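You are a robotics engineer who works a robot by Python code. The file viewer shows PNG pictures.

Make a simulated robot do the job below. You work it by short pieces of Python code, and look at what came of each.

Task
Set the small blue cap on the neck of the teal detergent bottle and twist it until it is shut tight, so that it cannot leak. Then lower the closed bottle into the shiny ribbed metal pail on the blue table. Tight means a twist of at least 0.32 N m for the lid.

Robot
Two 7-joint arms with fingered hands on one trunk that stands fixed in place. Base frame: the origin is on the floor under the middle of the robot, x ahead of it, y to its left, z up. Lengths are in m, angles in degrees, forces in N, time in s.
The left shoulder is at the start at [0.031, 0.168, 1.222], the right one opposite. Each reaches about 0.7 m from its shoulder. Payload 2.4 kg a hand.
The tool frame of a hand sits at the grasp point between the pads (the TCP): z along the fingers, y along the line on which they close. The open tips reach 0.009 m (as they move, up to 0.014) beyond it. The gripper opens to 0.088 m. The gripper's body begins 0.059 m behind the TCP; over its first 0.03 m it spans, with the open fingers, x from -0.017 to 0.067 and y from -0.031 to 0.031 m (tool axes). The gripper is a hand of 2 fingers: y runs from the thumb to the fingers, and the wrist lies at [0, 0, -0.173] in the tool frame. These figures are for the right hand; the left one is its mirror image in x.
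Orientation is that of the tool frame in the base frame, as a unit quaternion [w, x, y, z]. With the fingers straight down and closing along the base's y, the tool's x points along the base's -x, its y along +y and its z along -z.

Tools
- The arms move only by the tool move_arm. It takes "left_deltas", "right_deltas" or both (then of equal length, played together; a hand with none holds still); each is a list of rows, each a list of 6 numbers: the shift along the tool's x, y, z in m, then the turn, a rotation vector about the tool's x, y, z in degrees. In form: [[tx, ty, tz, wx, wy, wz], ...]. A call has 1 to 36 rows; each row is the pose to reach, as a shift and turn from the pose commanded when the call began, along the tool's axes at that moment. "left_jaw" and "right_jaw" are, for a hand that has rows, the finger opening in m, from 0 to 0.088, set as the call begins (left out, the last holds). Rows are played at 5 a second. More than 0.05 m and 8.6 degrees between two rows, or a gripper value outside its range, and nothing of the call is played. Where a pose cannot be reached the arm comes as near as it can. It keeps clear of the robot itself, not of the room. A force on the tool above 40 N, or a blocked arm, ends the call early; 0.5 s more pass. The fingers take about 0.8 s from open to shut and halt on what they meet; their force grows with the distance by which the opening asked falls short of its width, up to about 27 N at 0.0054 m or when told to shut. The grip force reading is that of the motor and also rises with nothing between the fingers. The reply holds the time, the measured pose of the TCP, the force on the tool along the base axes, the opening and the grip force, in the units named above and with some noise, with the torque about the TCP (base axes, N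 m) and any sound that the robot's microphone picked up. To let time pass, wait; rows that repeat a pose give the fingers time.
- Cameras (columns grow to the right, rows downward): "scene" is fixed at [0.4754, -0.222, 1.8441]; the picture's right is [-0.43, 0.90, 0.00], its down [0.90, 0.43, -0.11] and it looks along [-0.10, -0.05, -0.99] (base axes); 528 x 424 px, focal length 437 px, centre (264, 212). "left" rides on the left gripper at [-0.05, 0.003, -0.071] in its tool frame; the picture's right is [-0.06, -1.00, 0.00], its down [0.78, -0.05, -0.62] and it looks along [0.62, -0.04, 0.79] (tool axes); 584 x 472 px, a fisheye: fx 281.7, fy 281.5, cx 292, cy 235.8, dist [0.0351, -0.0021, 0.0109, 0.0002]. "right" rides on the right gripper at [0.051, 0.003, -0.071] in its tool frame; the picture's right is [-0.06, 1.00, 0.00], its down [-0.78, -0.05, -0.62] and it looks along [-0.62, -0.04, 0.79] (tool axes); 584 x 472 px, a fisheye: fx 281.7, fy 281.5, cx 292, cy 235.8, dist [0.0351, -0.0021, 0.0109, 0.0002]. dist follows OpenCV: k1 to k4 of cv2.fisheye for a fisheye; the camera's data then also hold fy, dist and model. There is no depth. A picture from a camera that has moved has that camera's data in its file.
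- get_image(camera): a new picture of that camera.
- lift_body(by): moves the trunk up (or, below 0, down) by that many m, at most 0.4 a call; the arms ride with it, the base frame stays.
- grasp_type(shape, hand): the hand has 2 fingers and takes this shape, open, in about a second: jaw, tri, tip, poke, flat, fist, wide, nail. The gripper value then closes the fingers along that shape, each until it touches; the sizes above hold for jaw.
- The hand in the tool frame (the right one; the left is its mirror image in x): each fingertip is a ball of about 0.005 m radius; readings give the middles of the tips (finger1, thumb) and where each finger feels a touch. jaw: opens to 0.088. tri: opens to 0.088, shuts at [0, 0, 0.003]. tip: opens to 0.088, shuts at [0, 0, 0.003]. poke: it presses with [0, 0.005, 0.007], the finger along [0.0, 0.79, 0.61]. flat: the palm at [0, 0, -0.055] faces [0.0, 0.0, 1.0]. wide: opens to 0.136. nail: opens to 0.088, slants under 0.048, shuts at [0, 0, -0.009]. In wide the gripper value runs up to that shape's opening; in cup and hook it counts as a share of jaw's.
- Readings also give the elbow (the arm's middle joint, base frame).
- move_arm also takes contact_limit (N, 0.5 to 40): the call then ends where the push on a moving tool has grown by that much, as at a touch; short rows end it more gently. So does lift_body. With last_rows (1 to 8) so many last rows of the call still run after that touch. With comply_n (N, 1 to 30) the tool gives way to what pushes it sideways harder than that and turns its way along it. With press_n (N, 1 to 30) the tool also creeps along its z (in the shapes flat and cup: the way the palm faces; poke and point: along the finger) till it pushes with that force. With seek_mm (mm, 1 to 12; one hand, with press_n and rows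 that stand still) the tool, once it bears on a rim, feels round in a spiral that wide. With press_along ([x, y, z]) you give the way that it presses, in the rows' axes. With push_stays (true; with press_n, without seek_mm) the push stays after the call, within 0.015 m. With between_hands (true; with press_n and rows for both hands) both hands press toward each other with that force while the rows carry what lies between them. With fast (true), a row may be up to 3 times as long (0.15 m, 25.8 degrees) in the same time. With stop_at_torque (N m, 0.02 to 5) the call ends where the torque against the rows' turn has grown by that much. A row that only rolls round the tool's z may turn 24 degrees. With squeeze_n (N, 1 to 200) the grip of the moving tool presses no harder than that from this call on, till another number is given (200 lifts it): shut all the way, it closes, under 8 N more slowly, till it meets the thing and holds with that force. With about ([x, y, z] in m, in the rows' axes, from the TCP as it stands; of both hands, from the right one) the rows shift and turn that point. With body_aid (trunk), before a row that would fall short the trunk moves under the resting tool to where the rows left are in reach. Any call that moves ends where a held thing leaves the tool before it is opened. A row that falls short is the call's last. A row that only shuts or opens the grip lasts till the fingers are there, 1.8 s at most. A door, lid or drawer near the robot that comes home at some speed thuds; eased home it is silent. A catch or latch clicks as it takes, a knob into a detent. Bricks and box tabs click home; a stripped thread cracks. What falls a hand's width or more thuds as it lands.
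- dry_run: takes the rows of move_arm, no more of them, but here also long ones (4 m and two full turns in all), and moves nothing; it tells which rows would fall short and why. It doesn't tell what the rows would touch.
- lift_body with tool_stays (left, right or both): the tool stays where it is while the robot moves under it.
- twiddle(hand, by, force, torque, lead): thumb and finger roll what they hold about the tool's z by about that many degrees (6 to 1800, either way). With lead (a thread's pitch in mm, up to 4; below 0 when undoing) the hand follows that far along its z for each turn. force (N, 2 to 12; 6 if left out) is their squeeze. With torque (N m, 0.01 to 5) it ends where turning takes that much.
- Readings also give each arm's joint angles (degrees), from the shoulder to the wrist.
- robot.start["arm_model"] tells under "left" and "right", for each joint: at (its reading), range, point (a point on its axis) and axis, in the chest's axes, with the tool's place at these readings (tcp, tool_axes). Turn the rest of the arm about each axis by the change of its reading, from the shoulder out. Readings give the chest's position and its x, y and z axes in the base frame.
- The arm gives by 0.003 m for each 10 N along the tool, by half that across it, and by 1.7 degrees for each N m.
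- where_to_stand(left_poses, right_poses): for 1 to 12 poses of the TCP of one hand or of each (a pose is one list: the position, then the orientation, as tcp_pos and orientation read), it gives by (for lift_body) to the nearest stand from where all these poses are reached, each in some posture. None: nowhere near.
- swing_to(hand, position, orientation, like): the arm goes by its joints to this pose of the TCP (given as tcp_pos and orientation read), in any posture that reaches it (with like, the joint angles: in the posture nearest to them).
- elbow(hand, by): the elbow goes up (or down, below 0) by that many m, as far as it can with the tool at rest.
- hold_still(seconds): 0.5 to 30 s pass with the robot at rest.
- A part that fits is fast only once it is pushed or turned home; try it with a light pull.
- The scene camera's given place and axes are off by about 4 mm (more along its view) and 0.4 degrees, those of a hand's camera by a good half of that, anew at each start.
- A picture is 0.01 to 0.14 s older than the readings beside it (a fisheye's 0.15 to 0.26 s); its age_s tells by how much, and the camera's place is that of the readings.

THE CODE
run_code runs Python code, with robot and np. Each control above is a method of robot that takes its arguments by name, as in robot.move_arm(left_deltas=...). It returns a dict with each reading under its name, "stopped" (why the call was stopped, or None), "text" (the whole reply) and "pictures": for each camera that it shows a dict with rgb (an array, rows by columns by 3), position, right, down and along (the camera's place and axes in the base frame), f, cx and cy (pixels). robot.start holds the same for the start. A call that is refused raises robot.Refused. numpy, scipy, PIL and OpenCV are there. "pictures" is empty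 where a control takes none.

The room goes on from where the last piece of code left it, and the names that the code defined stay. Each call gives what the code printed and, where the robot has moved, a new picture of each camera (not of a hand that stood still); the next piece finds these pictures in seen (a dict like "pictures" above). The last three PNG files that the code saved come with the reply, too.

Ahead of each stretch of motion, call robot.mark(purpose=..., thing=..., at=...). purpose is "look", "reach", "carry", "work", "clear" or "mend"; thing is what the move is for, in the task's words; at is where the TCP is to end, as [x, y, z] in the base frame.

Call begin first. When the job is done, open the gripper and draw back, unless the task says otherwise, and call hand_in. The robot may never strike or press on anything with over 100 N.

Request:
begin()

```text
The code runs in /workdir/runs/start0.
clock: 0.0
left_tcp_pos: [0.3565, -0.037, 1.1037]
left_orientation: [-0.001, 0.0, 1.0, 0.001]
left_wrist_force: [-0.4, -0.4, 0.5]
left_torque: [0.01, 0.0, 0.0]
left_gripper_width: 0.088
left_finger_force: 0.0
left_shape: jaw
left_fingertips: [[0.0, 0.0482, 0.0024], [-0.0001, -0.0498, 0.0036]]
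left_joint angles: [80.1, 9.4, -63.5, 97.6, 79.8, -115.3, 173.0]
left_elbow: [0.2975, 0.1868, 1.176]
right_tcp_pos: [0.3242, -0.3632, 1.2064]
right_orientation: [-0.001, 0.0, 1.0, 0.0]
right_wrist_force: [1.3, -0.3, -0.5]
right_torque: [0.01, 0.01, 0.01]
right_gripper_width: 0.0884
right_finger_force: 0.0
right_shape: jaw
right_fingertips: [[0.0006, 0.0497, 0.0039], [-0.0003, -0.049, 0.003]]
right_joint angles: [127.4, 77.0, -97.0, 98.1, -77.9, 115.4, 113.3]
right_elbow: [0.1065, -0.4251, 1.2665]
trunk travel left (down, up): [-0.451, 0.399]
chest position: [0.0151, -0.002, 1.2224]
chest axes: [[0.9989, 0.0001, -0.0475], [0.0, 1.0, 0.0017], [0.0475, -0.0017, 0.9989]]
at 0 s; pictures: scene, right, left
```

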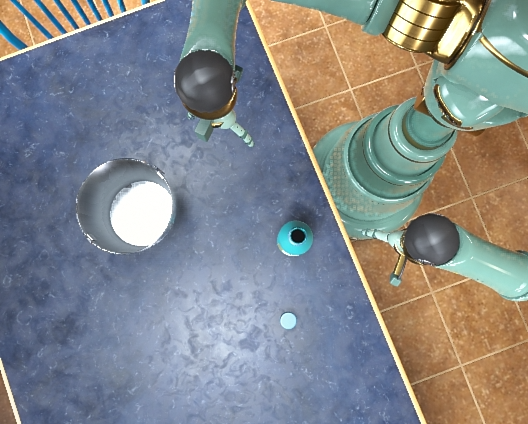

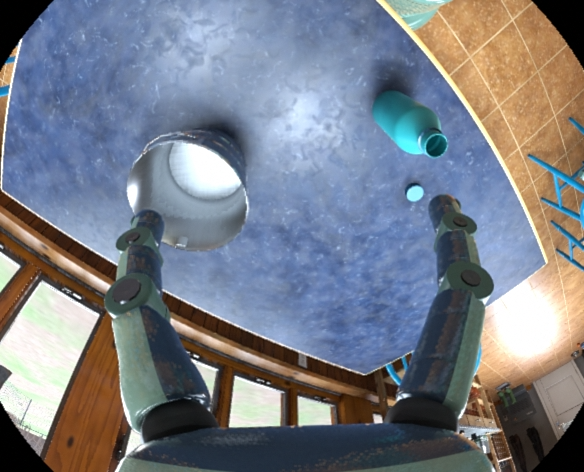

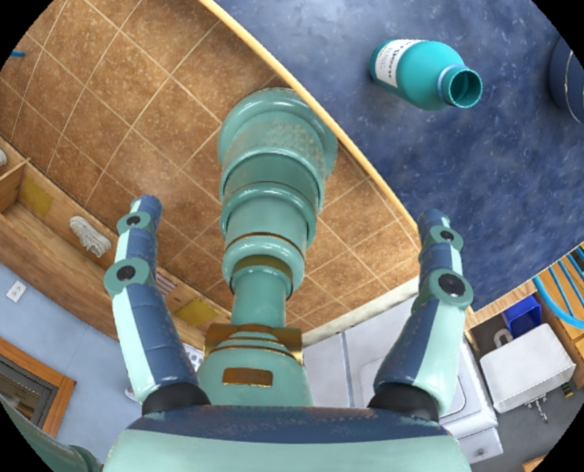

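```python
import numpy as np, cv2, json
from PIL import Image
s=robot.start
print(s.keys())
for k,v in s.items():
    if k not in('pictures','text'): print(k,v)
for n,p in s['pictures'].items():
    print(n,{k:v for k,v in p.items() if k!='rgb'})
    Image.fromarray(p['rgb']).resize((p['rgb'].shape[1]*2,p['rgb'].shape[0]*2),Image.LANCZOS).save(f'{n}0.png')
```

```text
dict_keys(['stopped', 'text', 'clock', 'left_tcp_pos', 'left_orientation', 'left_wrist_force', 'left_torque', 'left_gripper_width', 'left_finger_force', 'left_shape', 'left_fingertips', 'left_joint angles', 'left_elbow', 'right_tcp_pos', 'right_orientation', 'right_wrist_force', 'right_torque', 'right_gripper_width', 'right_finger_force', 'right_shape', 'right_fingertips', 'right_joint angles', 'right_elbow', 'trunk travel left (down, up)', 'chest position', 'chest axes', 'pictures', 'arm_model'])
stopped None
clock 0.0
left_tcp_pos [0.3565, -0.037, 1.1037]
left_orientation [-0.001, 0.0, 1.0, 0.001]
left_wrist_force [-0.4, -0.4, 0.5]
left_torque [0.01, 0.0, 0.0]
left_gripper_width 0.088
left_finger_force 0.0
left_shape jaw
left_fingertips [[0.0, 0.0482, 0.0024], [-0.0001, -0.0498, 0.0036]]
left_joint angles [80.1, 9.4, -63.5, 97.6, 79.8, -115.3, 173.0]
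left_elbow [0.2975, 0.1868, 1.176]
right_tcp_pos [0.3242, -0.3632, 1.2064]
right_orientation [-0.001, 0.0, 1.0, 0.0]
right_wrist_force [1.3, -0.3, -0.5]
right_torque [0.01, 0.01, 0.01]
right_gripper_width 0.0884
right_finger_force 0.0
right_shape jaw
right_fingertips [[0.0006, 0.0497, 0.0039], [-0.0003, -0.049, 0.003]]
right_joint angles [127.4, 77.0, -97.0, 98.1, -77.9, 115.4, 113.3]
right_elbow [0.1065, -0.4251, 1.2665]
trunk travel left (down, up) [-0.451, 0.399]
chest position [0.0151, -0.002, 1.2224]
chest axes [[0.9989, 0.0001, -0.0475], [0.0, 1.0, 0.0017], [0.0475, -0.0017, 0.9989]]
arm_model {'left': {'at': [80.08, 9.36, -63.53, 97.57, 79.84, -115.33, 173.02], 'range': [[-66.0, 170.0], [-23.0, 147.0], [-147.0, 147.0], [2.0, 144.0], [-164.0, 164.0], [-115.0, 115.0], [-172.0, 172.0]], 'point': [[0.0161, 0.1058, 0.0001], [0.0161, 0.1699, 0.0], [0.095, 0.183, -0.0136], [0.2851, 0.1895, -0.0338], [0.3195, 0.1191, -0.0021], [0.3345, -0.033, 0.0716], [0.3372, -0.0331, 0.0167]], 'axis': [[-0.0001, -1.0, 0.0017], [0.1692, 0.0016, 0.9856], [-0.9725, -0.1622, 0.1672], [-0.0801, -0.4413, -0.8938], [-0.0887, 0.8963, -0.4346], [-0.9914, -0.1216, -0.0484], [-0.049, 0.002, 0.9988]], 'slides': [False, False, False, False, False, False, False], 'tcp': [0.343, -0.0334, -0.1013], 'tool_axes': [[-0.9988, 0.0, -0.049], [0.0001, 1.0, -0.002], [0.049, -0.002, -0.9988]]}, 'right': {'at': [127.41, 77.03, -96.98, 98.14, -77.88, 115.42, 113.34], 'range': [[-66.0, 170.0], [-23.0, 147.0], [-147.0, 147.0], [2.0, 144.0], [-164.0, 164.0], [-115.0, 115.0], [-172.0, 172.0]], 'point': [[0.0161, -0.1017, 0.0004], [0.0161, -0.1658, 0.0005], [0.0305, -0.2448, 0.0118], [0.0873, -0.4231, 0.0515], [0.1598, -0.42, 0.0947], [0.2968, -0.3591, 0.1742], [0.2995, -0.3592, 0.1193]], 'axis': [[-0.0001, -1.0, 0.0017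], [0.61, -0.0014, -0.7924], [0.1777, -0.9743, 0.1385], [-0.5116, 0.0287, 0.8587], [0.807, 0.3592, 0.4688], [-0.3958, 0.9181, -0.022], [0.0495, -0.0027, -0.9988]], 'slides': [False, False, False, False, False, False, False], 'tcp': [0.3053, -0.3595, 0.0014], 'tool_axes': [[-0.9988, -0.0003, -0.0495], [-0.0002, 1.0, -0.0027], [0.0495, -0.0027, -0.9988]]}}
scene {'position': array([ 0.4754, -0.222 ,  1.8441]), 'right': array([-0.4283,  0.9036,  0.    ]), 'down': array([ 0.8978,  0.4256, -0.1133]), 'along': array([-0.1024, -0.0485, -0.9936]), 'f': 436.9, 'cx': 264.0, 'cy': 212.0, 'age_s': 0.019}
right {'position': array([ 0.2726, -0.361 ,  1.2772]), 'right': array([6.160e-02, 9.981e-01, 4.000e-04]), 'down': array([ 0.7849, -0.0487,  0.6176]), 'along': array([ 0.6164, -0.0378, -0.7865]), 'f': 281.7, 'cx': 292.0, 'cy': 235.8, 'fy': 281.5, 'dist': array([ 0.0351, -0.0021,  0.0109,  0.0002]), 'model': 'fisheye', 'age_s': 0.231}
left {'position': array([ 0.4068, -0.0332,  1.1729]), 'right': array([ 0.061 , -0.9982, -0.0022]), 'down': array([-0.783 , -0.0492,  0.6201]), 'along': array([-0.6191, -0.0361, -0.7845]), 'f': 281.7, 'cx': 292.0, 'cy': 235.8, 'fy': 281.5, 'dist': array([ 0.0351, -0.0021,  0.0109,  0.0002]), 'model': 'fisheye', 'age_s': 0.201}
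at 0 s; pictures: scene0.png, right0.png, left0.png
```

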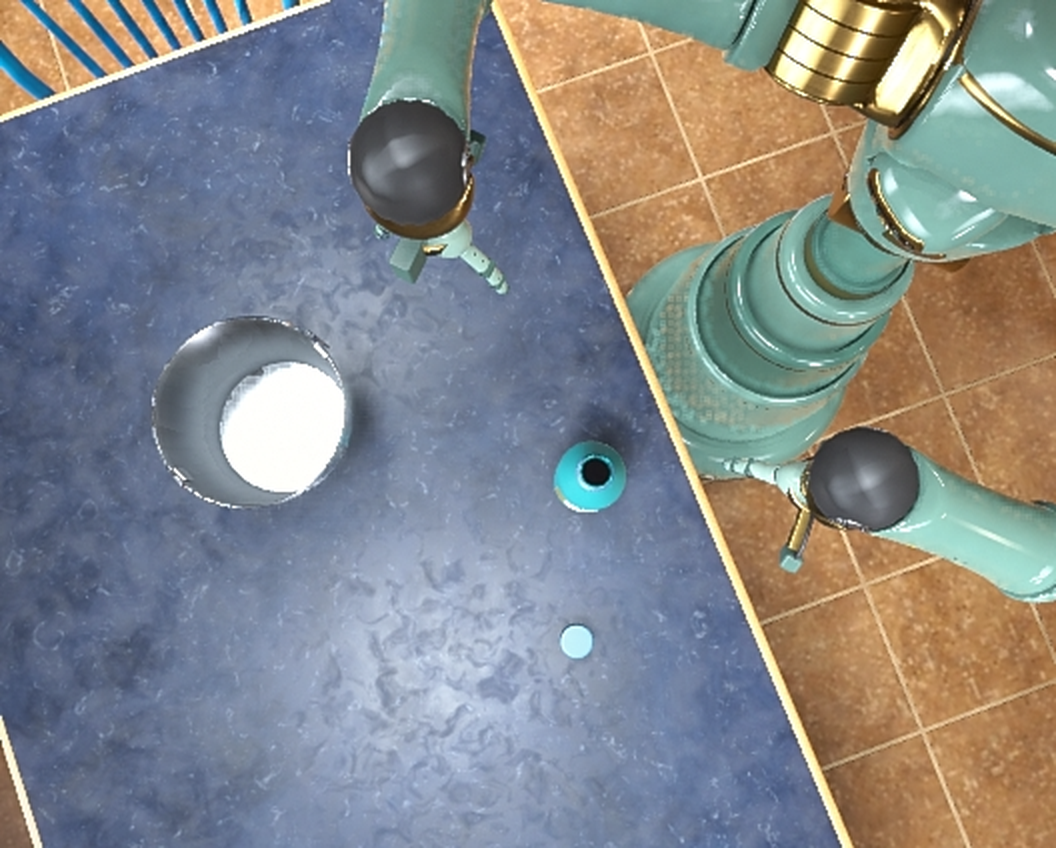

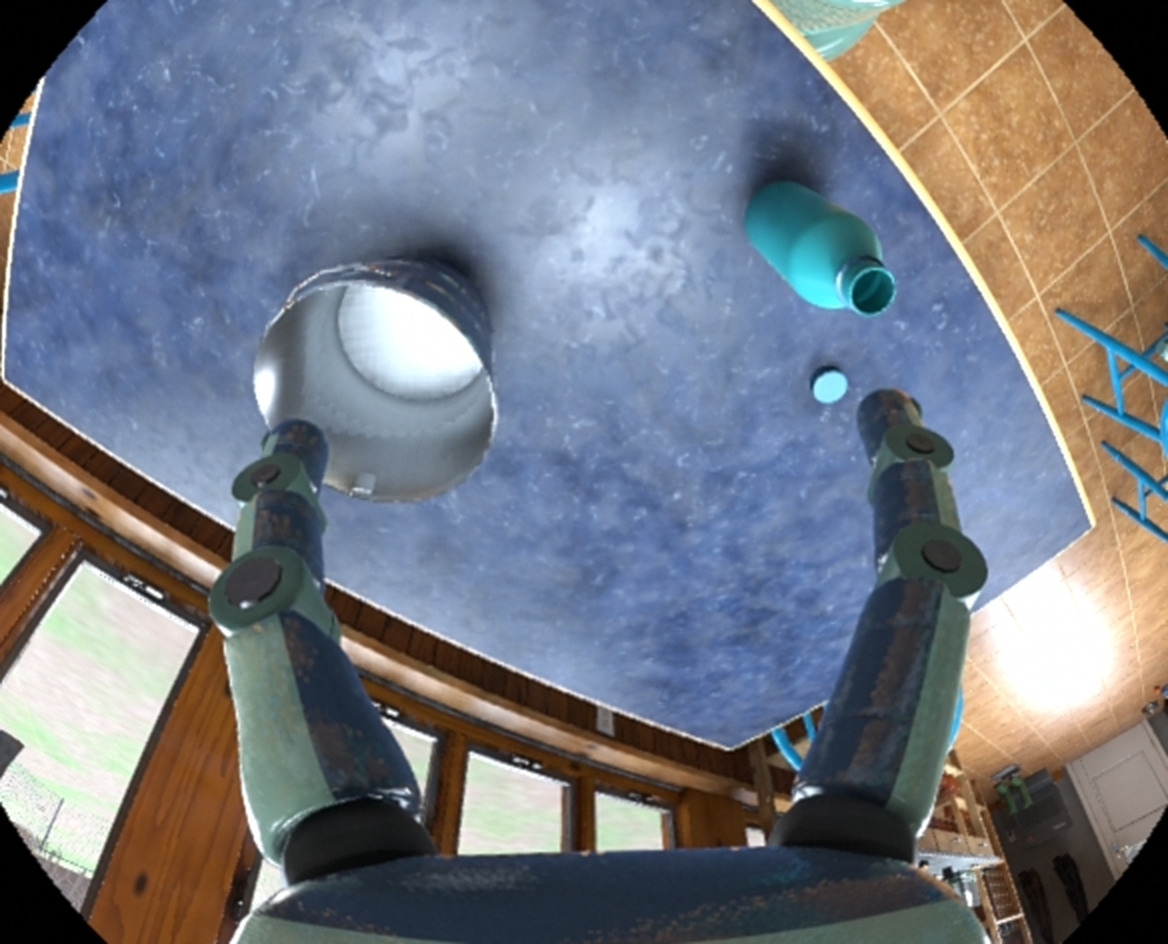

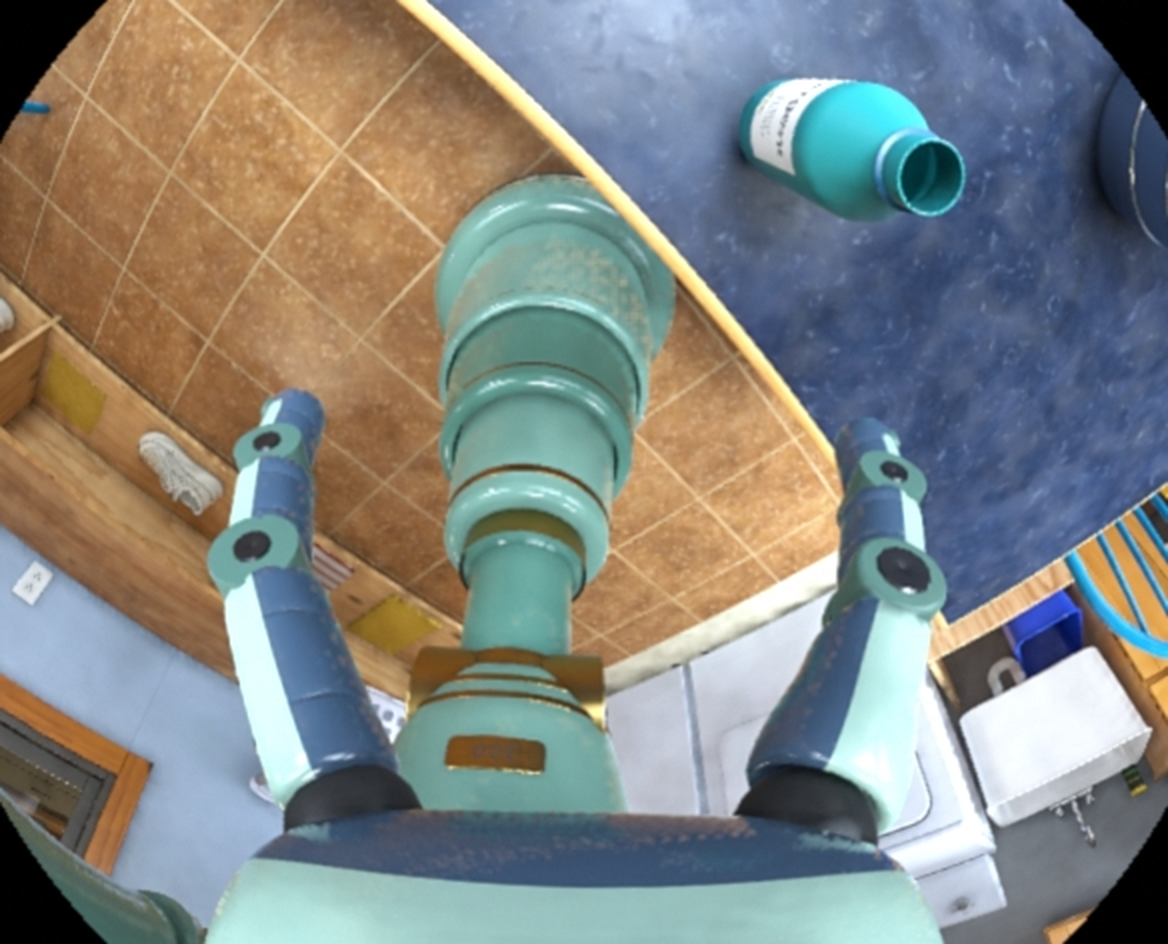

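```python
from scipy.spatial.transform import Rotation as Rot
from scipy.optimize import least_squares
P0=s['pictures']
def ray(p,u,v):
    if p.get('model')=='fisheye':
        K=np.array([[p['f'],0,p['cx']],[0,p['fy'],p['cy']],[0,0,1.]])
        x=(u-p['cx'])/p['f'];y=(v-p['cy'])/p['fy']
        td=np.hypot(x,y);th=td;k=p['dist']
        for _ in range(30):
            th=td/(1+k[0]*th**2+k[1]*th**4+k[2]*th**6+k[3]*th**8)
        d=np.array([np.sin(th)*x/td,np.sin(th)*y/td,np.cos(th)]) if td>1e-9 else np.array([0,0,1.])
    else:
        d=np.array([(u-p['cx'])/p['f'],(v-p['cy'])/p['f'],1.])
    w=d[0]*np.array(p['right'])+d[1]*np.array(p['down'])+d[2]*np.array(p['along'])
    return np.array(p['position']),w/np.linalg.norm(w)
def proj(p,X):
    X=np.atleast_2d(X)-np.array(p['position'])
    x=X@np.array(p['right']);y=X@np.array(p['down']);z=X@np.array(p['along'])
    if p.get('model')=='fisheye':
        r=np.hypot(x,y);th=np.arctan2(r,z);k=p['dist']
        td=th*(1+k[0]*th**2+k[1]*th**4+k[2]*th**6+k[3]*th**8)
        return np.stack([p['cx']+p['f']*td*x/r,p['cy']+p['fy']*td*y/r],1)
    return np.stack([p['cx']+p['f']*x/z,p['cy']+p['f']*y/z],1)
def tri(obs):
    A=np.zeros((3,3));b=np.zeros(3);rs=[]
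    for p,u,v in obs:
        o,d=ray(p,u,v);M=np.eye(3)-np.outer(d,d);A+=M;b+=M@o;rs.append((o,M))
    X=np.linalg.solve(A,b)
    return X,[np.linalg.norm(M@(X-o)) for o,M in rs]
def onz(p,u,v,z):
    o,d=ray(p,u,v);return o+d*(z-o[2])/d[2]
def crop(p,u0,v0,u1,v1,sc,name,curves=None,grid=True):
    im=cv2.resize(p['rgb'][v0:v1,u0:u1],None,fx=sc,fy=sc,interpolation=cv2.INTER_CUBIC).copy()
    if grid:
        for u in range((u0//10+1)*10,u1,10):
            x=int((u-u0+.5)*sc);cv2.line(im,(x,0),(x,8),(255,255,0),1);cv2.putText(im,str(u),(x-12,20),0,0.4,(255,255,0),1)
        for v in range((v0//10+1)*10,v1,10):
            y=int((v-v0+.5)*sc);cv2.line(im,(0,y),(8,y),(255,255,0),1);cv2.putText(im,str(v),(10,y+4),0,0.4,(255,255,0),1)
    if curves:
        for c in curves:
            uv=proj(p,c)
            for a in uv:
                cv2.circle(im,(int((a[0]-u0+.5)*sc),int((a[1]-v0+.5)*sc)),1,(255,0,0),-1)
    if name: Image.fromarray(im).save(name)
    return im
crop(P0['scene'],260,205,330,340,8,'a.png')
crop(P0['right'],360,80,460,210,8,'b.png')
crop(P0['left'],360,25,495,120,8,'c.png')
print(tri([(P0['scene'],297.5,235.5),(P0['right'],436,145),(P0['left'],464.5,88)]))
print(tri([(P0['scene'],288,320.5),(P0['right'],414.5,193)]))
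```

```text
(array([ 0.39529318, -0.180558  ,  0.94401435]), [np.float64(0.0027809267844630084), np.float64(0.0025836337766561835), np.float64(0.00028275199700737177)])
(array([ 0.57786044, -0.10705493,  0.75574822]), [np.float64(0.0014583297098641204), np.float64(0.0014583297098641312)])
at 0 s; pictures: a.png, b.png, c.png
```

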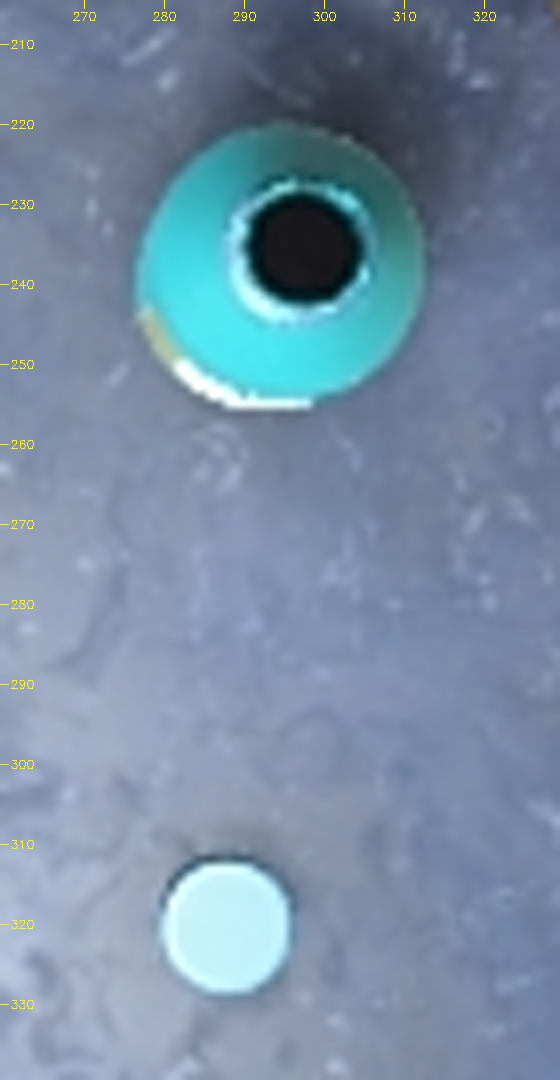

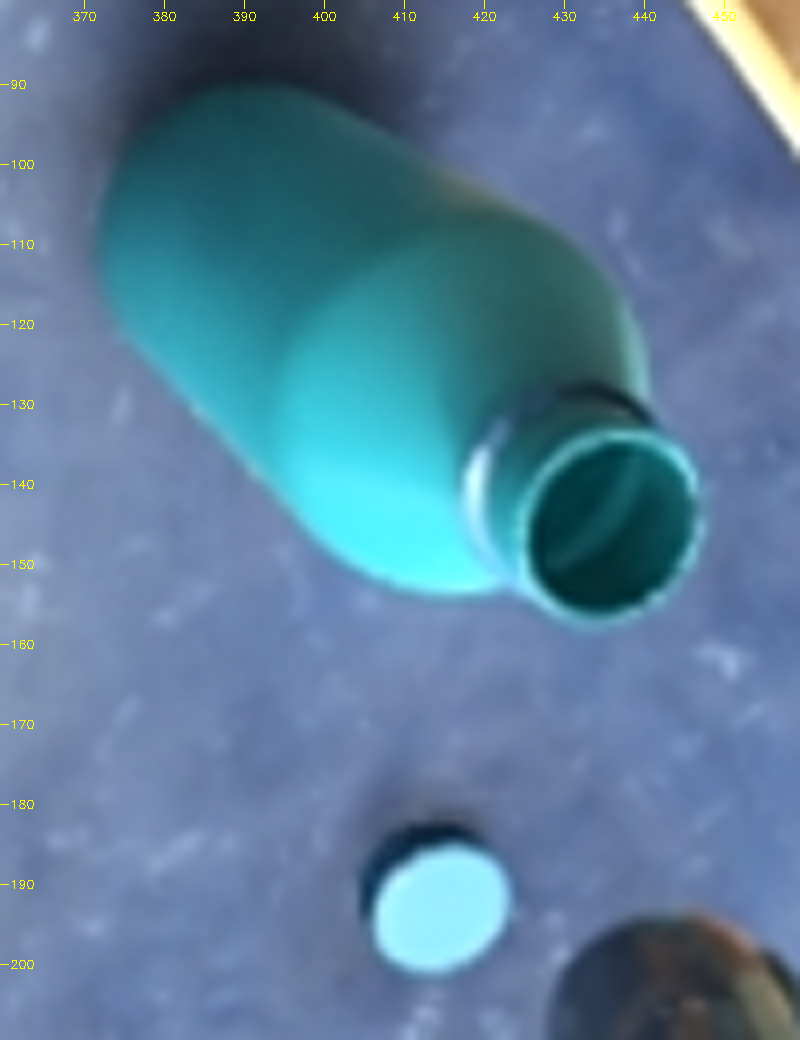

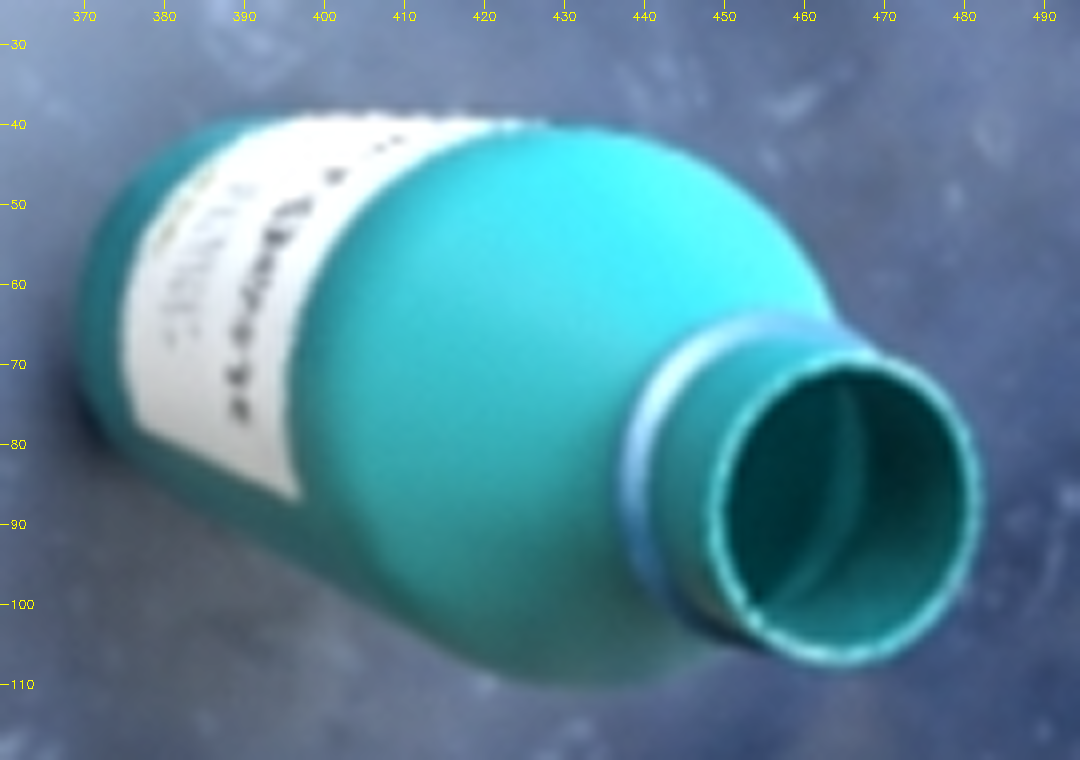

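```python
def circ(c,r,n=60):
    t=np.linspace(0,2*np.pi,n,endpoint=False)
    return np.stack([c[0]+r*np.cos(t),c[1]+r*np.sin(t),np.full(n,c[2])],1)
print(tri([(P0['scene'],297.3,235.5),(P0['right'],435.6,145.3),(P0['left'],465.2,88)]))
print(tri([(P0['right'],435.6,145.3),(P0['left'],465.2,88)]))
print(tri([(P0['scene'],287.8,320.4),(P0['right'],414.6,192.8)]))
B=np.array([0.3953,-0.1806])
cv=[circ([*B,0.944],0.0175),circ([*B,0.922],0.02),circ([*B,0.87],0.038),circ([*B,0.74],0.038),circ([0.578,-0.107,0.756],0.0205)]
crop(P0['scene'],60,140,200,270,7,'a.png')
crop(P0['right'],110,115,260,265,7,'b.png')
a=crop(P0['right'],360,80,460,210,6,None,cv)
b=crop(P0['left'],360,10,495,140,6,None,cv)
Image.fromarray(np.hstack([a,b])).save('c.png')
```

```text
(array([ 0.39554161, -0.18107741,  0.94424878]), [np.float64(0.0026445164584354927), np.float64(0.0024124434045756935), np.float64(0.00028630101500638327)])
(array([ 0.39462844, -0.17981779,  0.94513677]), [np.float64(0.0008982061844208397), np.float64(0.0008982061844207057)])
(array([ 0.57758119, -0.1072663 ,  0.75579807]), [np.float64(0.0018869146031684034), np.float64(0.0018869146031683362)])
at 0 s; pictures: a.png, b.png, c.png
```

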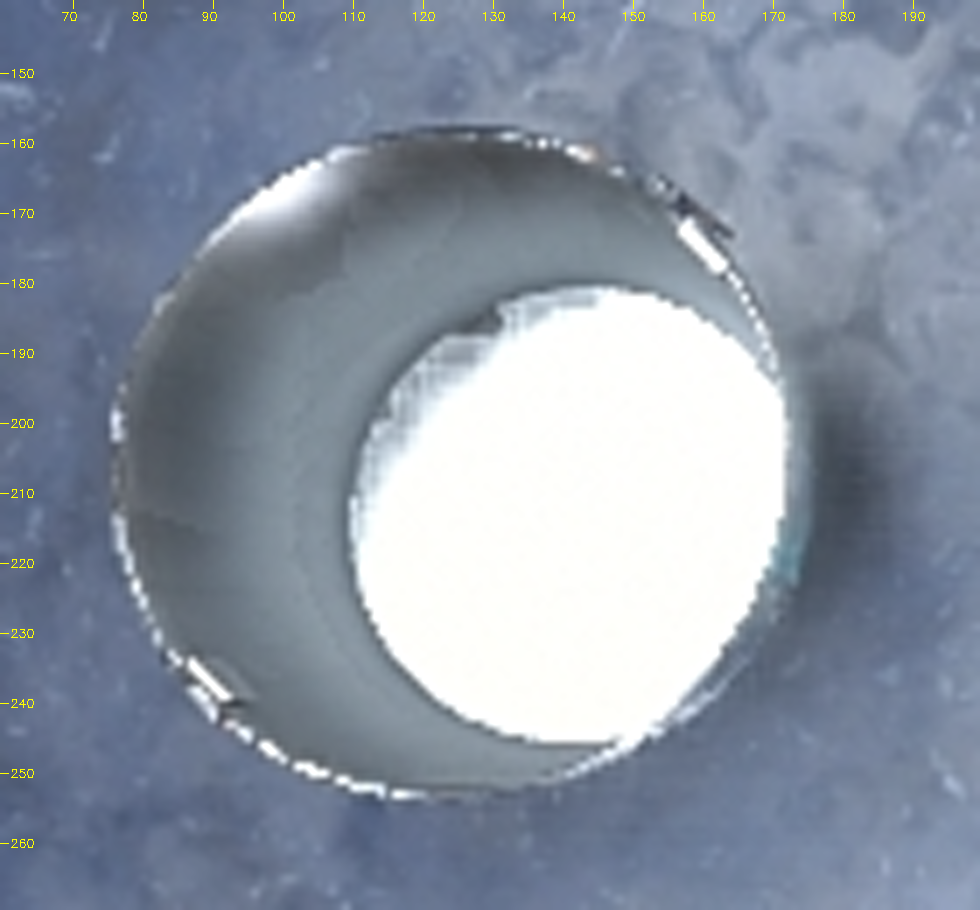

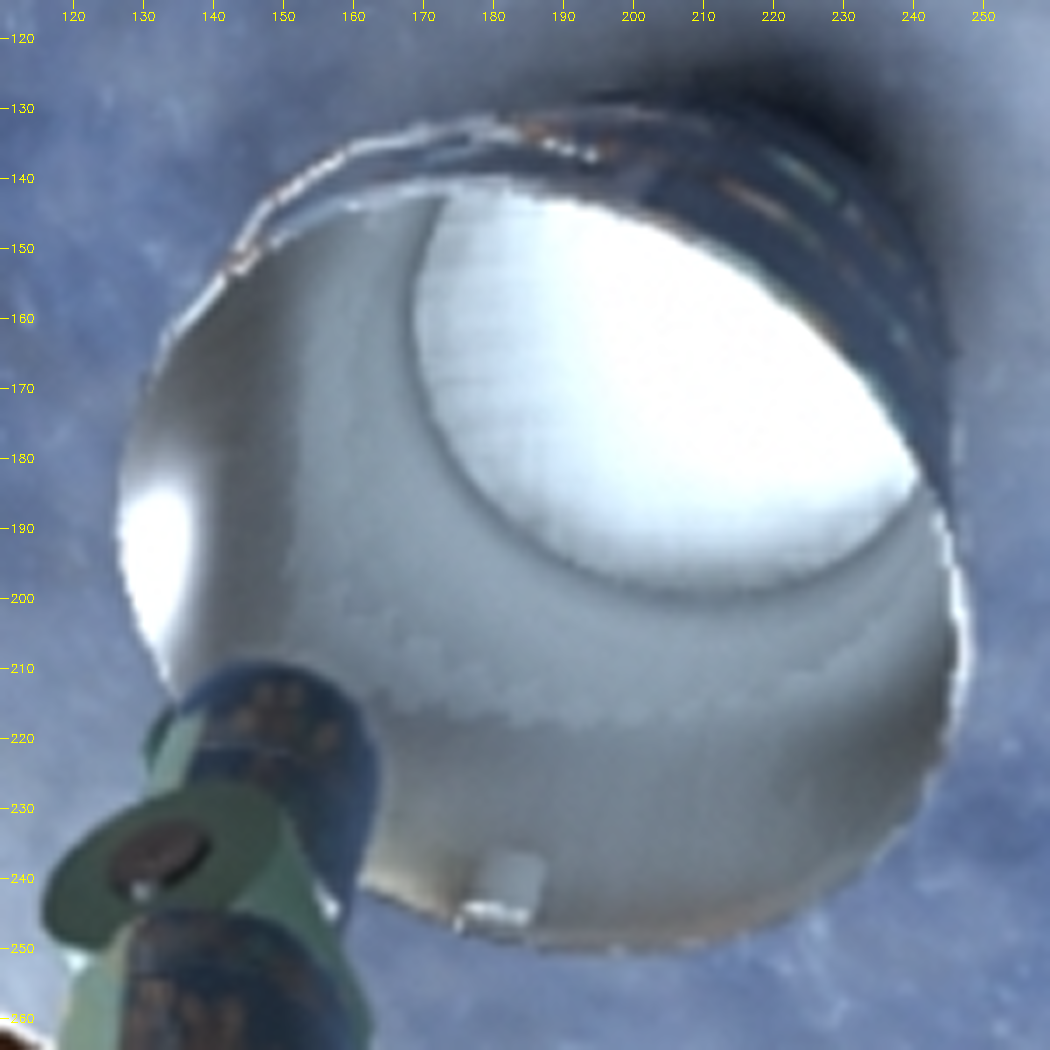

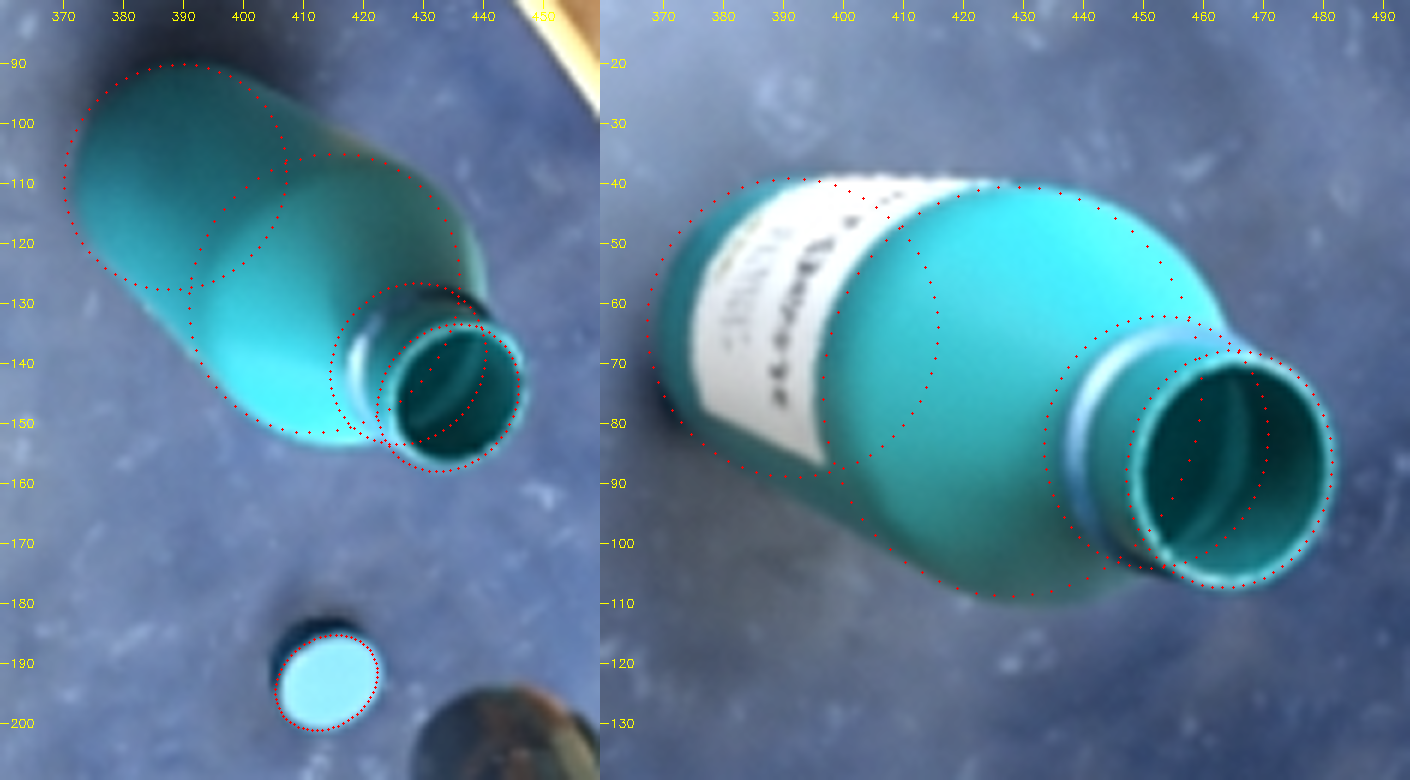

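```python
def fitcirc(obs,x0):
    def res(x):
        r=[]
        for p,pts in obs:
            for u,v in pts:
                o,d=ray(p,u,v);t=(x[2]-o[2])/d[2];X=o+d*t
                r.append((np.hypot(*(X[:2]-x[:2]))-x[3])/t*p['f'])
        return r
    o=least_squares(res,x0);return o.x,np.std(o.fun)
rimS=[(76,200),(77,214),(82,230),(100,248),(116,253),(140,250),(150,245),(165,228),(172,205),(169,188),(143,161.5),(125,158.5),(108,161.5),(90,174),(82,184)]
rimR=[(126.5,190),(130,205),(175,246),(195,250),(220,246),(238,233),(247,210),(245,193),(235,172),(220,155),(200,144),(180,141),(160,144),(145,152),(132,168)]
print(fitcirc([(P0['scene'],rimS),(P0['right'],rimR)],[.5,-.55,.9,.1]))
flS=[(109.5,212),(112,228),(122,241),(140,246),(114,196),(126,184.5),(145,180.3),(160,184)]
flR=[(168,160),(171,175),(180,189),(195,198),(212,200),(230,195),(240,186),(172,145)]
print(fitcirc([(P0['scene'],flS),(P0['right'],flR)],[.5,-.55,.75,.08]))
for z in(0.735,0.74,0.745):
    print(z)
    E=[onz(P0['scene'],u,v,z) for u,v in[(246.5,3),(330,200),(424,420)]]
    print(np.round(E,3))
    print(np.round([onz(P0['right'],u,v,z) for u,v in[(376,0),(480,124),(546,262),(366,374),(2,190)]],3))
    print(np.round([onz(P0['left'],u,v,z) for u,v in[(214,0),(300,83),(417,226)]],3))
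    print(np.round([onz(P0['scene'],u,v,z) for u,v in[(0,60),(150,3),(2,360),(20,422)]],3))
```

```text
(array([ 0.49454787, -0.55508482,  0.88724156,  0.10699153]), np.float64(0.7459126238453185))
(array([ 0.49570814, -0.55646972,  0.74227205,  0.08446769]), np.float64(0.6442203047304644))
0.735
[[-0.132 -0.562  0.735]
 [ 0.261 -0.137  0.735]
 [ 0.653  0.292  0.735]]
[[ 0.19  -0.21   0.735]
 [ 0.415  0.039  0.735]
 [ 0.875  0.522  0.735]
 [ 1.544 -0.091  0.735]
 [ 0.465 -1.262  0.735]]
[[ 0.472  0.08   0.735]
 [ 0.35  -0.048  0.735]
 [ 0.103 -0.307  0.735]]
[[ 0.294 -1.085  0.735]
 [-0.021 -0.798  0.735]
 [ 0.968 -0.702  0.735]
 [ 1.077 -0.591  0.735]]
0.74
[[-0.13  -0.561  0.74 ]
 [ 0.262 -0.137  0.74 ]
 [ 0.653  0.289  0.74 ]]
[[ 0.19  -0.212  0.74 ]
 [ 0.414  0.035  0.74 ]
 [ 0.869  0.514  0.74 ]
 [ 1.532 -0.093  0.74 ]
 [ 0.463 -1.253  0.74 ]]
[[ 0.471  0.079  0.74 ]
 [ 0.35  -0.047  0.74 ]
 [ 0.106 -0.304  0.74 ]]
[[ 0.295 -1.081  0.74 ]
 [-0.018 -0.795  0.74 ]
 [ 0.966 -0.699  0.74 ]
 [ 1.074 -0.589  0.74 ]]
0.745
[[-0.127 -0.559  0.745]
 [ 0.263 -0.137  0.745]
 [ 0.652  0.287  0.745]]
[[ 0.191 -0.213  0.745]
 [ 0.412  0.032  0.745]
 [ 0.864  0.506  0.745]
 [ 1.52  -0.096  0.745]
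 [ 0.461 -1.245  0.745]]
[[ 0.47   0.078  0.745]
 [ 0.351 -0.047  0.745]
 [ 0.11  -0.301  0.745]]
[[ 0.296 -1.077  0.745]
 [-0.016 -0.793  0.745]
 [ 0.964 -0.697  0.745]
 [ 1.071 -0.588  0.745]]
at 0 s; pictures: none, as the robot has not moved
```

```python
def q2R(q): return Rot.from_quat([q[1],q[2],q[3],q[0]]).as_matrix()
def R2q(R):
    q=Rot.from_matrix(R).as_quat();return [float(q[3]),float(q[0]),float(q[1]),float(q[2])]
def Rz(a): return Rot.from_euler('z',a,degrees=True).as_matrix()
R0=np.diag([-1.,1,-1])
def down(yaw): return Rz(yaw)@R0
def side(az,pitch=0):
    a=np.radians(az);p=np.radians(pitch)
    z=np.array([np.cos(a)*np.cos(p),np.sin(a)*np.cos(p),-np.sin(p)]);y=np.array([-np.sin(a),np.cos(a),0]);x=np.cross(y,z)
    return np.stack([x,y,z],1)
def pose(p,R): return [float(a) for a in p]+R2q(R)
def ws(l=None,r=None):
    kw={}
    if l: kw['left_poses']=l
    if r: kw['right_poses']=r
    try:
        o=robot.where_to_stand(**kw);return o['text']
    except robot.Refused as e: return 'REF '+str(e)
print('cap',ws(r=[pose([.578,-.107,.752],down(0))]))
print('neck',ws(r=[pose([.395,-.18,.945],down(0)),pose([.395,-.18,.98],down(0))]))
print('pail',ws(r=[pose([.495,-.555,.945],down(0))]))
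print('pail hi',ws(r=[pose([.495,-.555,1.11],down(0))]))
print('pail near',ws(r=[pose([.47,-.53,.945],down(0))]))
print('pail near hi',ws(r=[pose([.47,-.53,1.11],down(0))]))
for az in(-30,-50,-70,-90):
  print('side',az,ws(l=[pose([.395,-.18,.82],side(az))]))
print('cap L',ws(l=[pose([.578,-.107,.752],down(0))]))
```

```text
cap by: -0.4
neck by: 0.0
pail by: None
pail hi by: None
pail near by: None
pail near hi by: None
side -30 by: -0.2
side -50 by: -0.2
side -70 by: -0.2
side -90 by: -0.3
cap L by: None
at 0 s; pictures: scene
```

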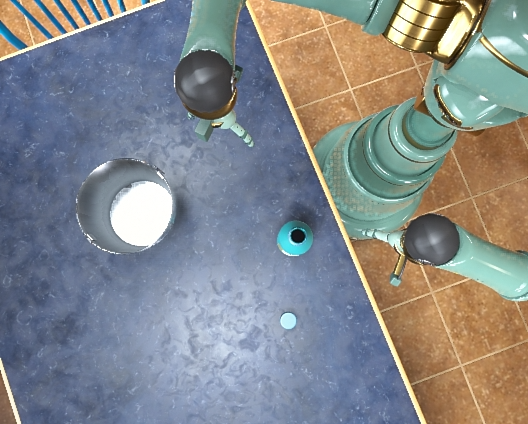

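```python
import time
t=time.time()
def sideR(az,pitch=0): return side(az,pitch)@Rz(180)
for z in (0.45,0.6,0.752,0.95,1.1):
    print(z,[(x,ws(r=[pose([x,-.168,z],down(0))]).split(':')[-1].strip()) for x in (0.5,0.53,0.55,0.57,0.59,0.62,0.66)],round(time.time()-t))
```

```text
0.45 [(0.5, '-0.4'), (0.53, '-0.4'), (0.55, '-0.4'), (0.57, 'None'), (0.59, 'None'), (0.62, 'None'), (0.66, 'None')] 0
0.6 [(0.5, '-0.4'), (0.53, '-0.4'), (0.55, '-0.4'), (0.57, '-0.4'), (0.59, '-0.4'), (0.62, 'None'), (0.66, 'None')] 1
0.752 [(0.5, '-0.4'), (0.53, '-0.4'), (0.55, '-0.4'), (0.57, '-0.4'), (0.59, 'None'), (0.62, 'None'), (0.66, 'None')] 1
0.95 [(0.5, '-0.1'), (0.53, '-0.1'), (0.55, 'None'), (0.57, 'None'), (0.59, 'None'), (0.62, 'None'), (0.66, 'None')] 2
1.1 [(0.5, '0.0'), (0.53, 'None'), (0.55, 'None'), (0.57, 'None'), (0.59, 'None'), (0.62, 'None'), (0.66, 'None')] 2
at 0 s; pictures: scene
```

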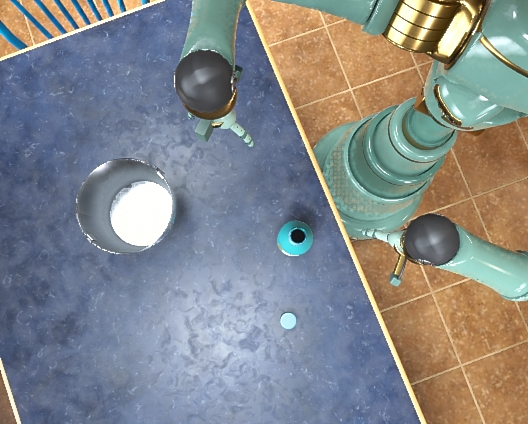

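```python
for p in (80,70,60,45,30):
    print(p,'capL',ws(l=[pose([.578,-.107,.752],side(-27,p))]),'capR',ws(r=[pose([.578,-.107,.752],sideR(6,p))]),
     'pail',ws(r=[pose([.495,-.555,.94],sideR(-40,p)),pose([.495,-.555,1.11],sideR(-40,p))]))
```

```text
80 capL by: None capR by: -0.4 pail by: None
70 capL by: None capR by: -0.4 pail by: None
60 capL by: -0.4 capR by: -0.3 pail by: None
45 capL by: -0.4 capR by: -0.3 pail by: -0.1
30 capL by: -0.4 capR by: -0.2 pail by: -0.1
at 0 s; pictures: scene
```

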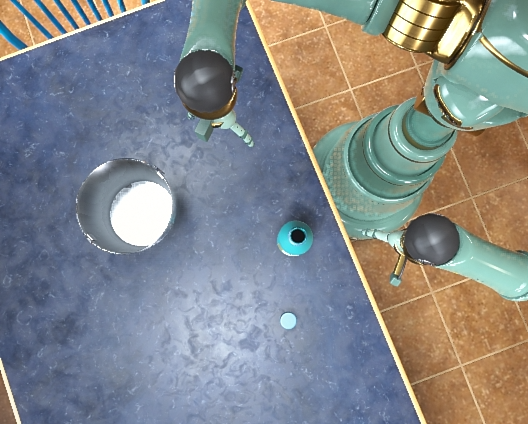

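```python
AM=s['arm_model']
def fk(hand,q,ch):
    m=AM[hand];R=np.eye(3);t=np.zeros(3);pts=[]
    for i in range(7):
        p=np.array(m['point'][i]);a=np.array(m['axis'][i]);a=a/np.linalg.norm(a)
        pts.append(R@p+t)
        Ri=Rot.from_rotvec(a*np.radians(q[i]-m['at'][i])).as_matrix()
        t=R@(p-Ri@p)+t;R=R@Ri
    tcp=R@np.array(m['tcp'])+t
    Rt=R@Rot.from_matrix(np.array(m['tool_axes']).T).as_matrix()
    cp,cR=ch
    return cR@tcp+cp,cR@Rt,[cR@p+cp for p in pts]
def chest(r): return np.array(r['chest position']),Rot.from_matrix(np.array(r['chest axes']).T).as_matrix()
ch0=chest(s)
for h in('left','right'):
    p,R,pts=fk(h,s[h+'_joint angles'],ch0);print(p,np.round(R,3),np.round(pts,3))
    q=np.array(AM[h]['at']);
    for e in (2,10,20,30,40,60):
        q[3]=e;pts=fk(h,q,ch0)[2];print(e,np.linalg.norm(pts[5]-pts[1]))
def byof(l=None,r=None):
    t=ws(l,r).split(':')[-1].strip()
    return None if t=='None' else float(t)
def maxx(z,ok,y=-.168):
    lo,hi=0.25,0.7
    for _ in range(9):
        m=(lo+hi)/2;b=byof(r=[pose([m,y,z],down(0))])
        if b is not None and b>=ok-1e-3: lo=m
        else: hi=m
    return lo
for ok,zs in((-0.5,(0.4,0.5,0.6,0.7,0.752)),(-0.3,(0.5,0.6,0.7,0.752,0.8)),(-0.2,(0.6,0.7,0.8,0.9))):
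    D=np.array([(maxx(z,ok),z+0.173) for z in zs]);
    o=least_squares(lambda x:np.hypot(D[:,0]-x[0],D[:,1]-x[1])-x[2],[0.05,0.9,0.5])
    print(ok,D.round(3).tolist(),o.x,o.fun.round(4))
```

```text
[ 0.35314533 -0.03508963  1.10510446] [[-1.    -0.     0.003]
 [-0.     1.    -0.001]
 [-0.003 -0.001 -1.   ]] [[ 0.031  0.104  1.222]
 [ 0.031  0.168  1.222]
 [ 0.109  0.181  1.205]
 [ 0.298  0.188  1.176]
 [ 0.334  0.117  1.205]
 [ 0.353 -0.035  1.278]
 [ 0.353 -0.035  1.223]]
2 0.5209138742745715
10 0.5228459598677689
20 0.5216847002375943
30 0.5165594065286337
40 0.5075092757511768
60 0.4779409739739497
[ 0.32031049 -0.36150692  1.20863229] [[-1.    -0.001  0.002]
 [-0.001  1.    -0.001]
 [-0.002 -0.001 -1.   ]] [[ 0.031 -0.104  1.222]
 [ 0.031 -0.168  1.222]
 [ 0.046 -0.247  1.232]
 [ 0.105 -0.425  1.269]
 [ 0.179 -0.422  1.309]
 [ 0.32  -0.361  1.382]
 [ 0.32  -0.361  1.327]]
2 0.5208534946093227
10 0.5227907220933092
20 0.5216362673277001
30 0.5165181492366686
40 0.507475510030638
60 0.4779229085543227
-0.5 [[0.534, 0.573], [0.576, 0.673], [0.595, 0.773], [0.594, 0.873], [0.585, 0.925]] [0.10068377 0.81545032 0.49639747] [ 0.     -0.0001  0.0001 -0.0001  0.    ]
-0.3 [[0.421, 0.673], [0.473, 0.773], [0.496, 0.873], [0.499, 0.925], [0.57, 0.973]] [-2921.31090796  1243.83835843  3175.21132455] [ 0.0012  0.0106 -0.0075 -0.0255  0.0212]
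-0.2 [[0.399, 0.773], [0.453, 0.873], [0.476, 0.973], [0.55, 1.073]] [-1305.67334303   624.12294316  1447.19982336] [ 0.0013  0.0067 -0.0158  0.0078]
at 0 s; pictures: scene
```

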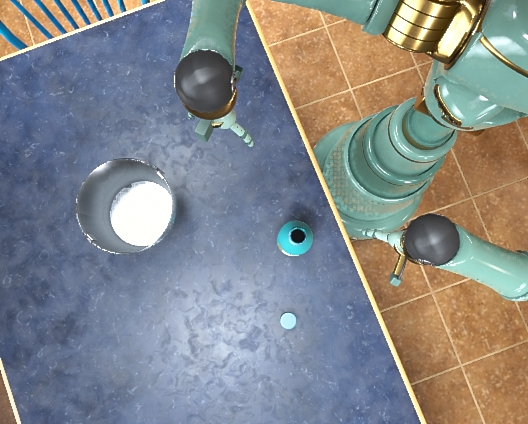

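```python
from scipy.spatial.transform import Slerp
from scipy.interpolate import CubicSpline, PchipInterpolator
ST=dict(s)
def upd(r):
    for k,v in r.items():
        if k not in('pictures',): ST[k]=v
    return r
def cur(h): return np.array(ST[h+'_tcp_pos']),q2R(ST[h+'_orientation'])
def rows_from(h,poses,base=None):
    p0,Rr=base if base is not None else cur(h)
    return [[*map(float,Rr.T@(p-p0)),*map(float,Rot.from_matrix(Rr.T@R).as_rotvec(degrees=True))] for p,R in poses]
def ease(n,a=0.25):
    t=np.linspace(0,1,2001);v=np.clip(np.minimum(t,1-t)/a,0,1);c=np.cumsum(v);c=(c-c[0])/(c[-1]-c[0])
    return np.interp(np.arange(1,n+1)/n,t,c)
def line(a,b,n,acc=0.25):
    sl=Slerp([0,1],Rot.from_matrix([a[1],b[1]]))
    return [(a[0]+(np.array(b[0])-a[0])*u,sl(min(u,1)).as_matrix()) for u in ease(n,acc)]
def steps(poses,a):
    L=[a]+list(poses)
    return max(np.linalg.norm(L[i+1][0]-L[i][0]) for i in range(len(poses))),max(np.degrees(Rot.from_matrix(L[i][1].T@L[i+1][1]).magnitude()) for i in range(len(poses)))
def chest_at(by):
    a=np.radians(2.72-by*29);R=Rot.from_euler('y',a).as_matrix()
    return np.array([0.0151-by*0.168,-0.002,1.2224+by]),R
def ik(h,p,R,ch,q0,w=1e-4):
    rg=np.array(AM[h]['range']);q0=np.clip(np.array(q0,float),rg[:,0]+.01,rg[:,1]-.01)
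    def res(q):
        a,b,_=fk(h,q,ch)
        return np.r_[(a-p),0.2*Rot.from_matrix(R.T@b).as_rotvec(),w*np.radians(q-q0)*10]
    o=least_squares(res,q0,bounds=(rg[:,0],rg[:,1]))
    return o.x,np.linalg.norm(o.fun[:6])
def show(r,hs=('left','right')):
    print('stopped:',r.get('stopped'),'clock',r.get('clock'))
    for h in hs:
        print(h,{k[len(h)+1:]:v for k,v in r.items() if k.startswith(h+'_')})
B1=np.array([0.3950,-0.1802]);AZ=-70
d=side(AZ)[:,2]
pre=np.array([*B1,0.82])-0.10*d
A=cur('left');path=line(A,(pre+[0,0,0.34],side(AZ)),18)
print(steps(path,A))
print(robot.dry_run(left_deltas=rows_from('left',path))['text'])
q=s['left_joint angles']
for p,R in path: q,e=ik('left',p,R,ch0,q)
print(q.round(),e,fk('left',q,ch0)[2][3])
for by,p,R in[(-.17,pre+[0,0,.17],side(AZ)),(-.34,pre,side(AZ)),(-.34,pre+.108*d,side(AZ)),(-.34,np.array([.485,-.005,.82]),side(-55)),(-.14,np.array([.485,-.005,.82]),side(-55))]:
    q,e=ik('left',p,R,chest_at(by),q);print(by,q.round(),round(e,4),fk('left',q,chest_at(by))[2][3].round(3))
q=s['right_joint angles']
for by,p,yw in[(-.34,[.324,-.363,.866],0),(-.34,[.45,-.25,.84],90),(-.34,[.57,-.11,.81],180),(-.34,[.578,-.107,.754],180),(-.34,[.52,-.14,.80],200),(-.14,[.52,-.14,1.0],200),(-.14,[.485,-.005,.99],290),(-.14,[.485,-.005,.95],290)]:
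    q,e=ik('right',np.array(p),down(yw),chest_at(by),q);print(by,q.round(),round(e,4),fk('right',q,chest_at(by))[2][3].round(3))
A=cur('right')
for x in(.52,.53,.54,.55,.56):
    print(x,robot.dry_run(right_deltas=rows_from('right',[(np.array([x,-.168,1.05]),down(0))]))['text'])
```

```text
(np.float64(0.005549047168957383), np.float64(8.099699299088355))
every row is in reach
left fingertips at the last pose, as now bent (base frame): [[0.406, -0.071, 1.16], [0.313, -0.105, 1.16]]
[ 58.  37. -66. 124.  39. -18. 118.] 4.3919568846503606e-07 [0.22928308 0.30964376 1.10128773]
-0.17 [ 58.  36. -62. 131.  35. -24. 119.] 0.0 [0.246 0.308 0.911]
-0.34 [ 57.  35. -59. 138.  30. -30. 121.] 0.0 [0.263 0.304 0.722]
-0.34 [ 63.  12. -64. 116.  25. -32. 119.] 0.0 [0.303 0.201 0.716]
-0.34 [ 64.  46. -57. 121.  37. -18. 121.] 0.0 [0.258 0.345 0.763]
-0.14 [ 46.  34. -71.  84.  27.  17. 113.] 0.0 [0.213 0.299 0.903]
-0.34 [ 170.   84. -128.  109.  -74.  115.  116.] 0.0126 [ 0.122 -0.435  0.919]
-0.34 [ 141.   55. -116.   94.  -68.   95.   36.] 0.0 [ 0.234 -0.373  0.981]
-0.34 [ 121.   16. -106.   49.  -69.   94.  -59.] 0.0 [ 0.344 -0.216  0.957]
-0.34 [ 115.   15. -108.   49.  -71.   87.  -59.] 0.0 [ 0.351 -0.214  0.93 ]
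-0.34 [ 124.   32. -105.   76.  -72.   91.  -68.] 0.0 [ 0.318 -0.288  0.961]
-0.14 [ 116.   25. -107.   61.  -71.   91.  -76.] 0.0 [ 0.299 -0.258  1.158]
-0.14 [ 112.   11.  -98.   65.  -74.   91. -146.] 0.0 [ 0.317 -0.191  1.15 ]
-0.14 [ 108.   11. -100.   68.  -76.   87. -145.] 0.0 [ 0.321 -0.195  1.131]
0.52 every row is in reach
right fingertips at the last pose, as now bent (base frame): [[0.519, -0.118, 1.047], [0.519, -0.216, 1.048]]
0.53 every row is in reach
right fingertips at the last pose, as now bent (base frame): [[0.529, -0.118, 1.047], [0.529, -0.216, 1.048]]
0.54 every row is in reach
right fingertips at the last pose, as now bent (base frame): [[0.539, -0.118, 1.047], [0.539, -0.216, 1.048]]
0.55 every row is in reach
right fingertips at the last pose, as now bent (base frame): [[0.549, -0.118, 1.047], [0.549, -0.216, 1.048]]
0.56 right hand would fall short: row 1 (row 1: the arm is stretched; short by 0.007 m and 0.0 degrees; no clear posture reaches the last pose from here; it does with the tool turned by [0.0, -15.0, 0.0] degrees about the base axes; with body_aid the robot looks for a place from which the rows are in reach)
right fingertips at the last pose, as now bent (base frame): [[0.559, -0.118, 1.047], [0.559, -0.216, 1.048]]
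at 0 s; pictures: scene
```

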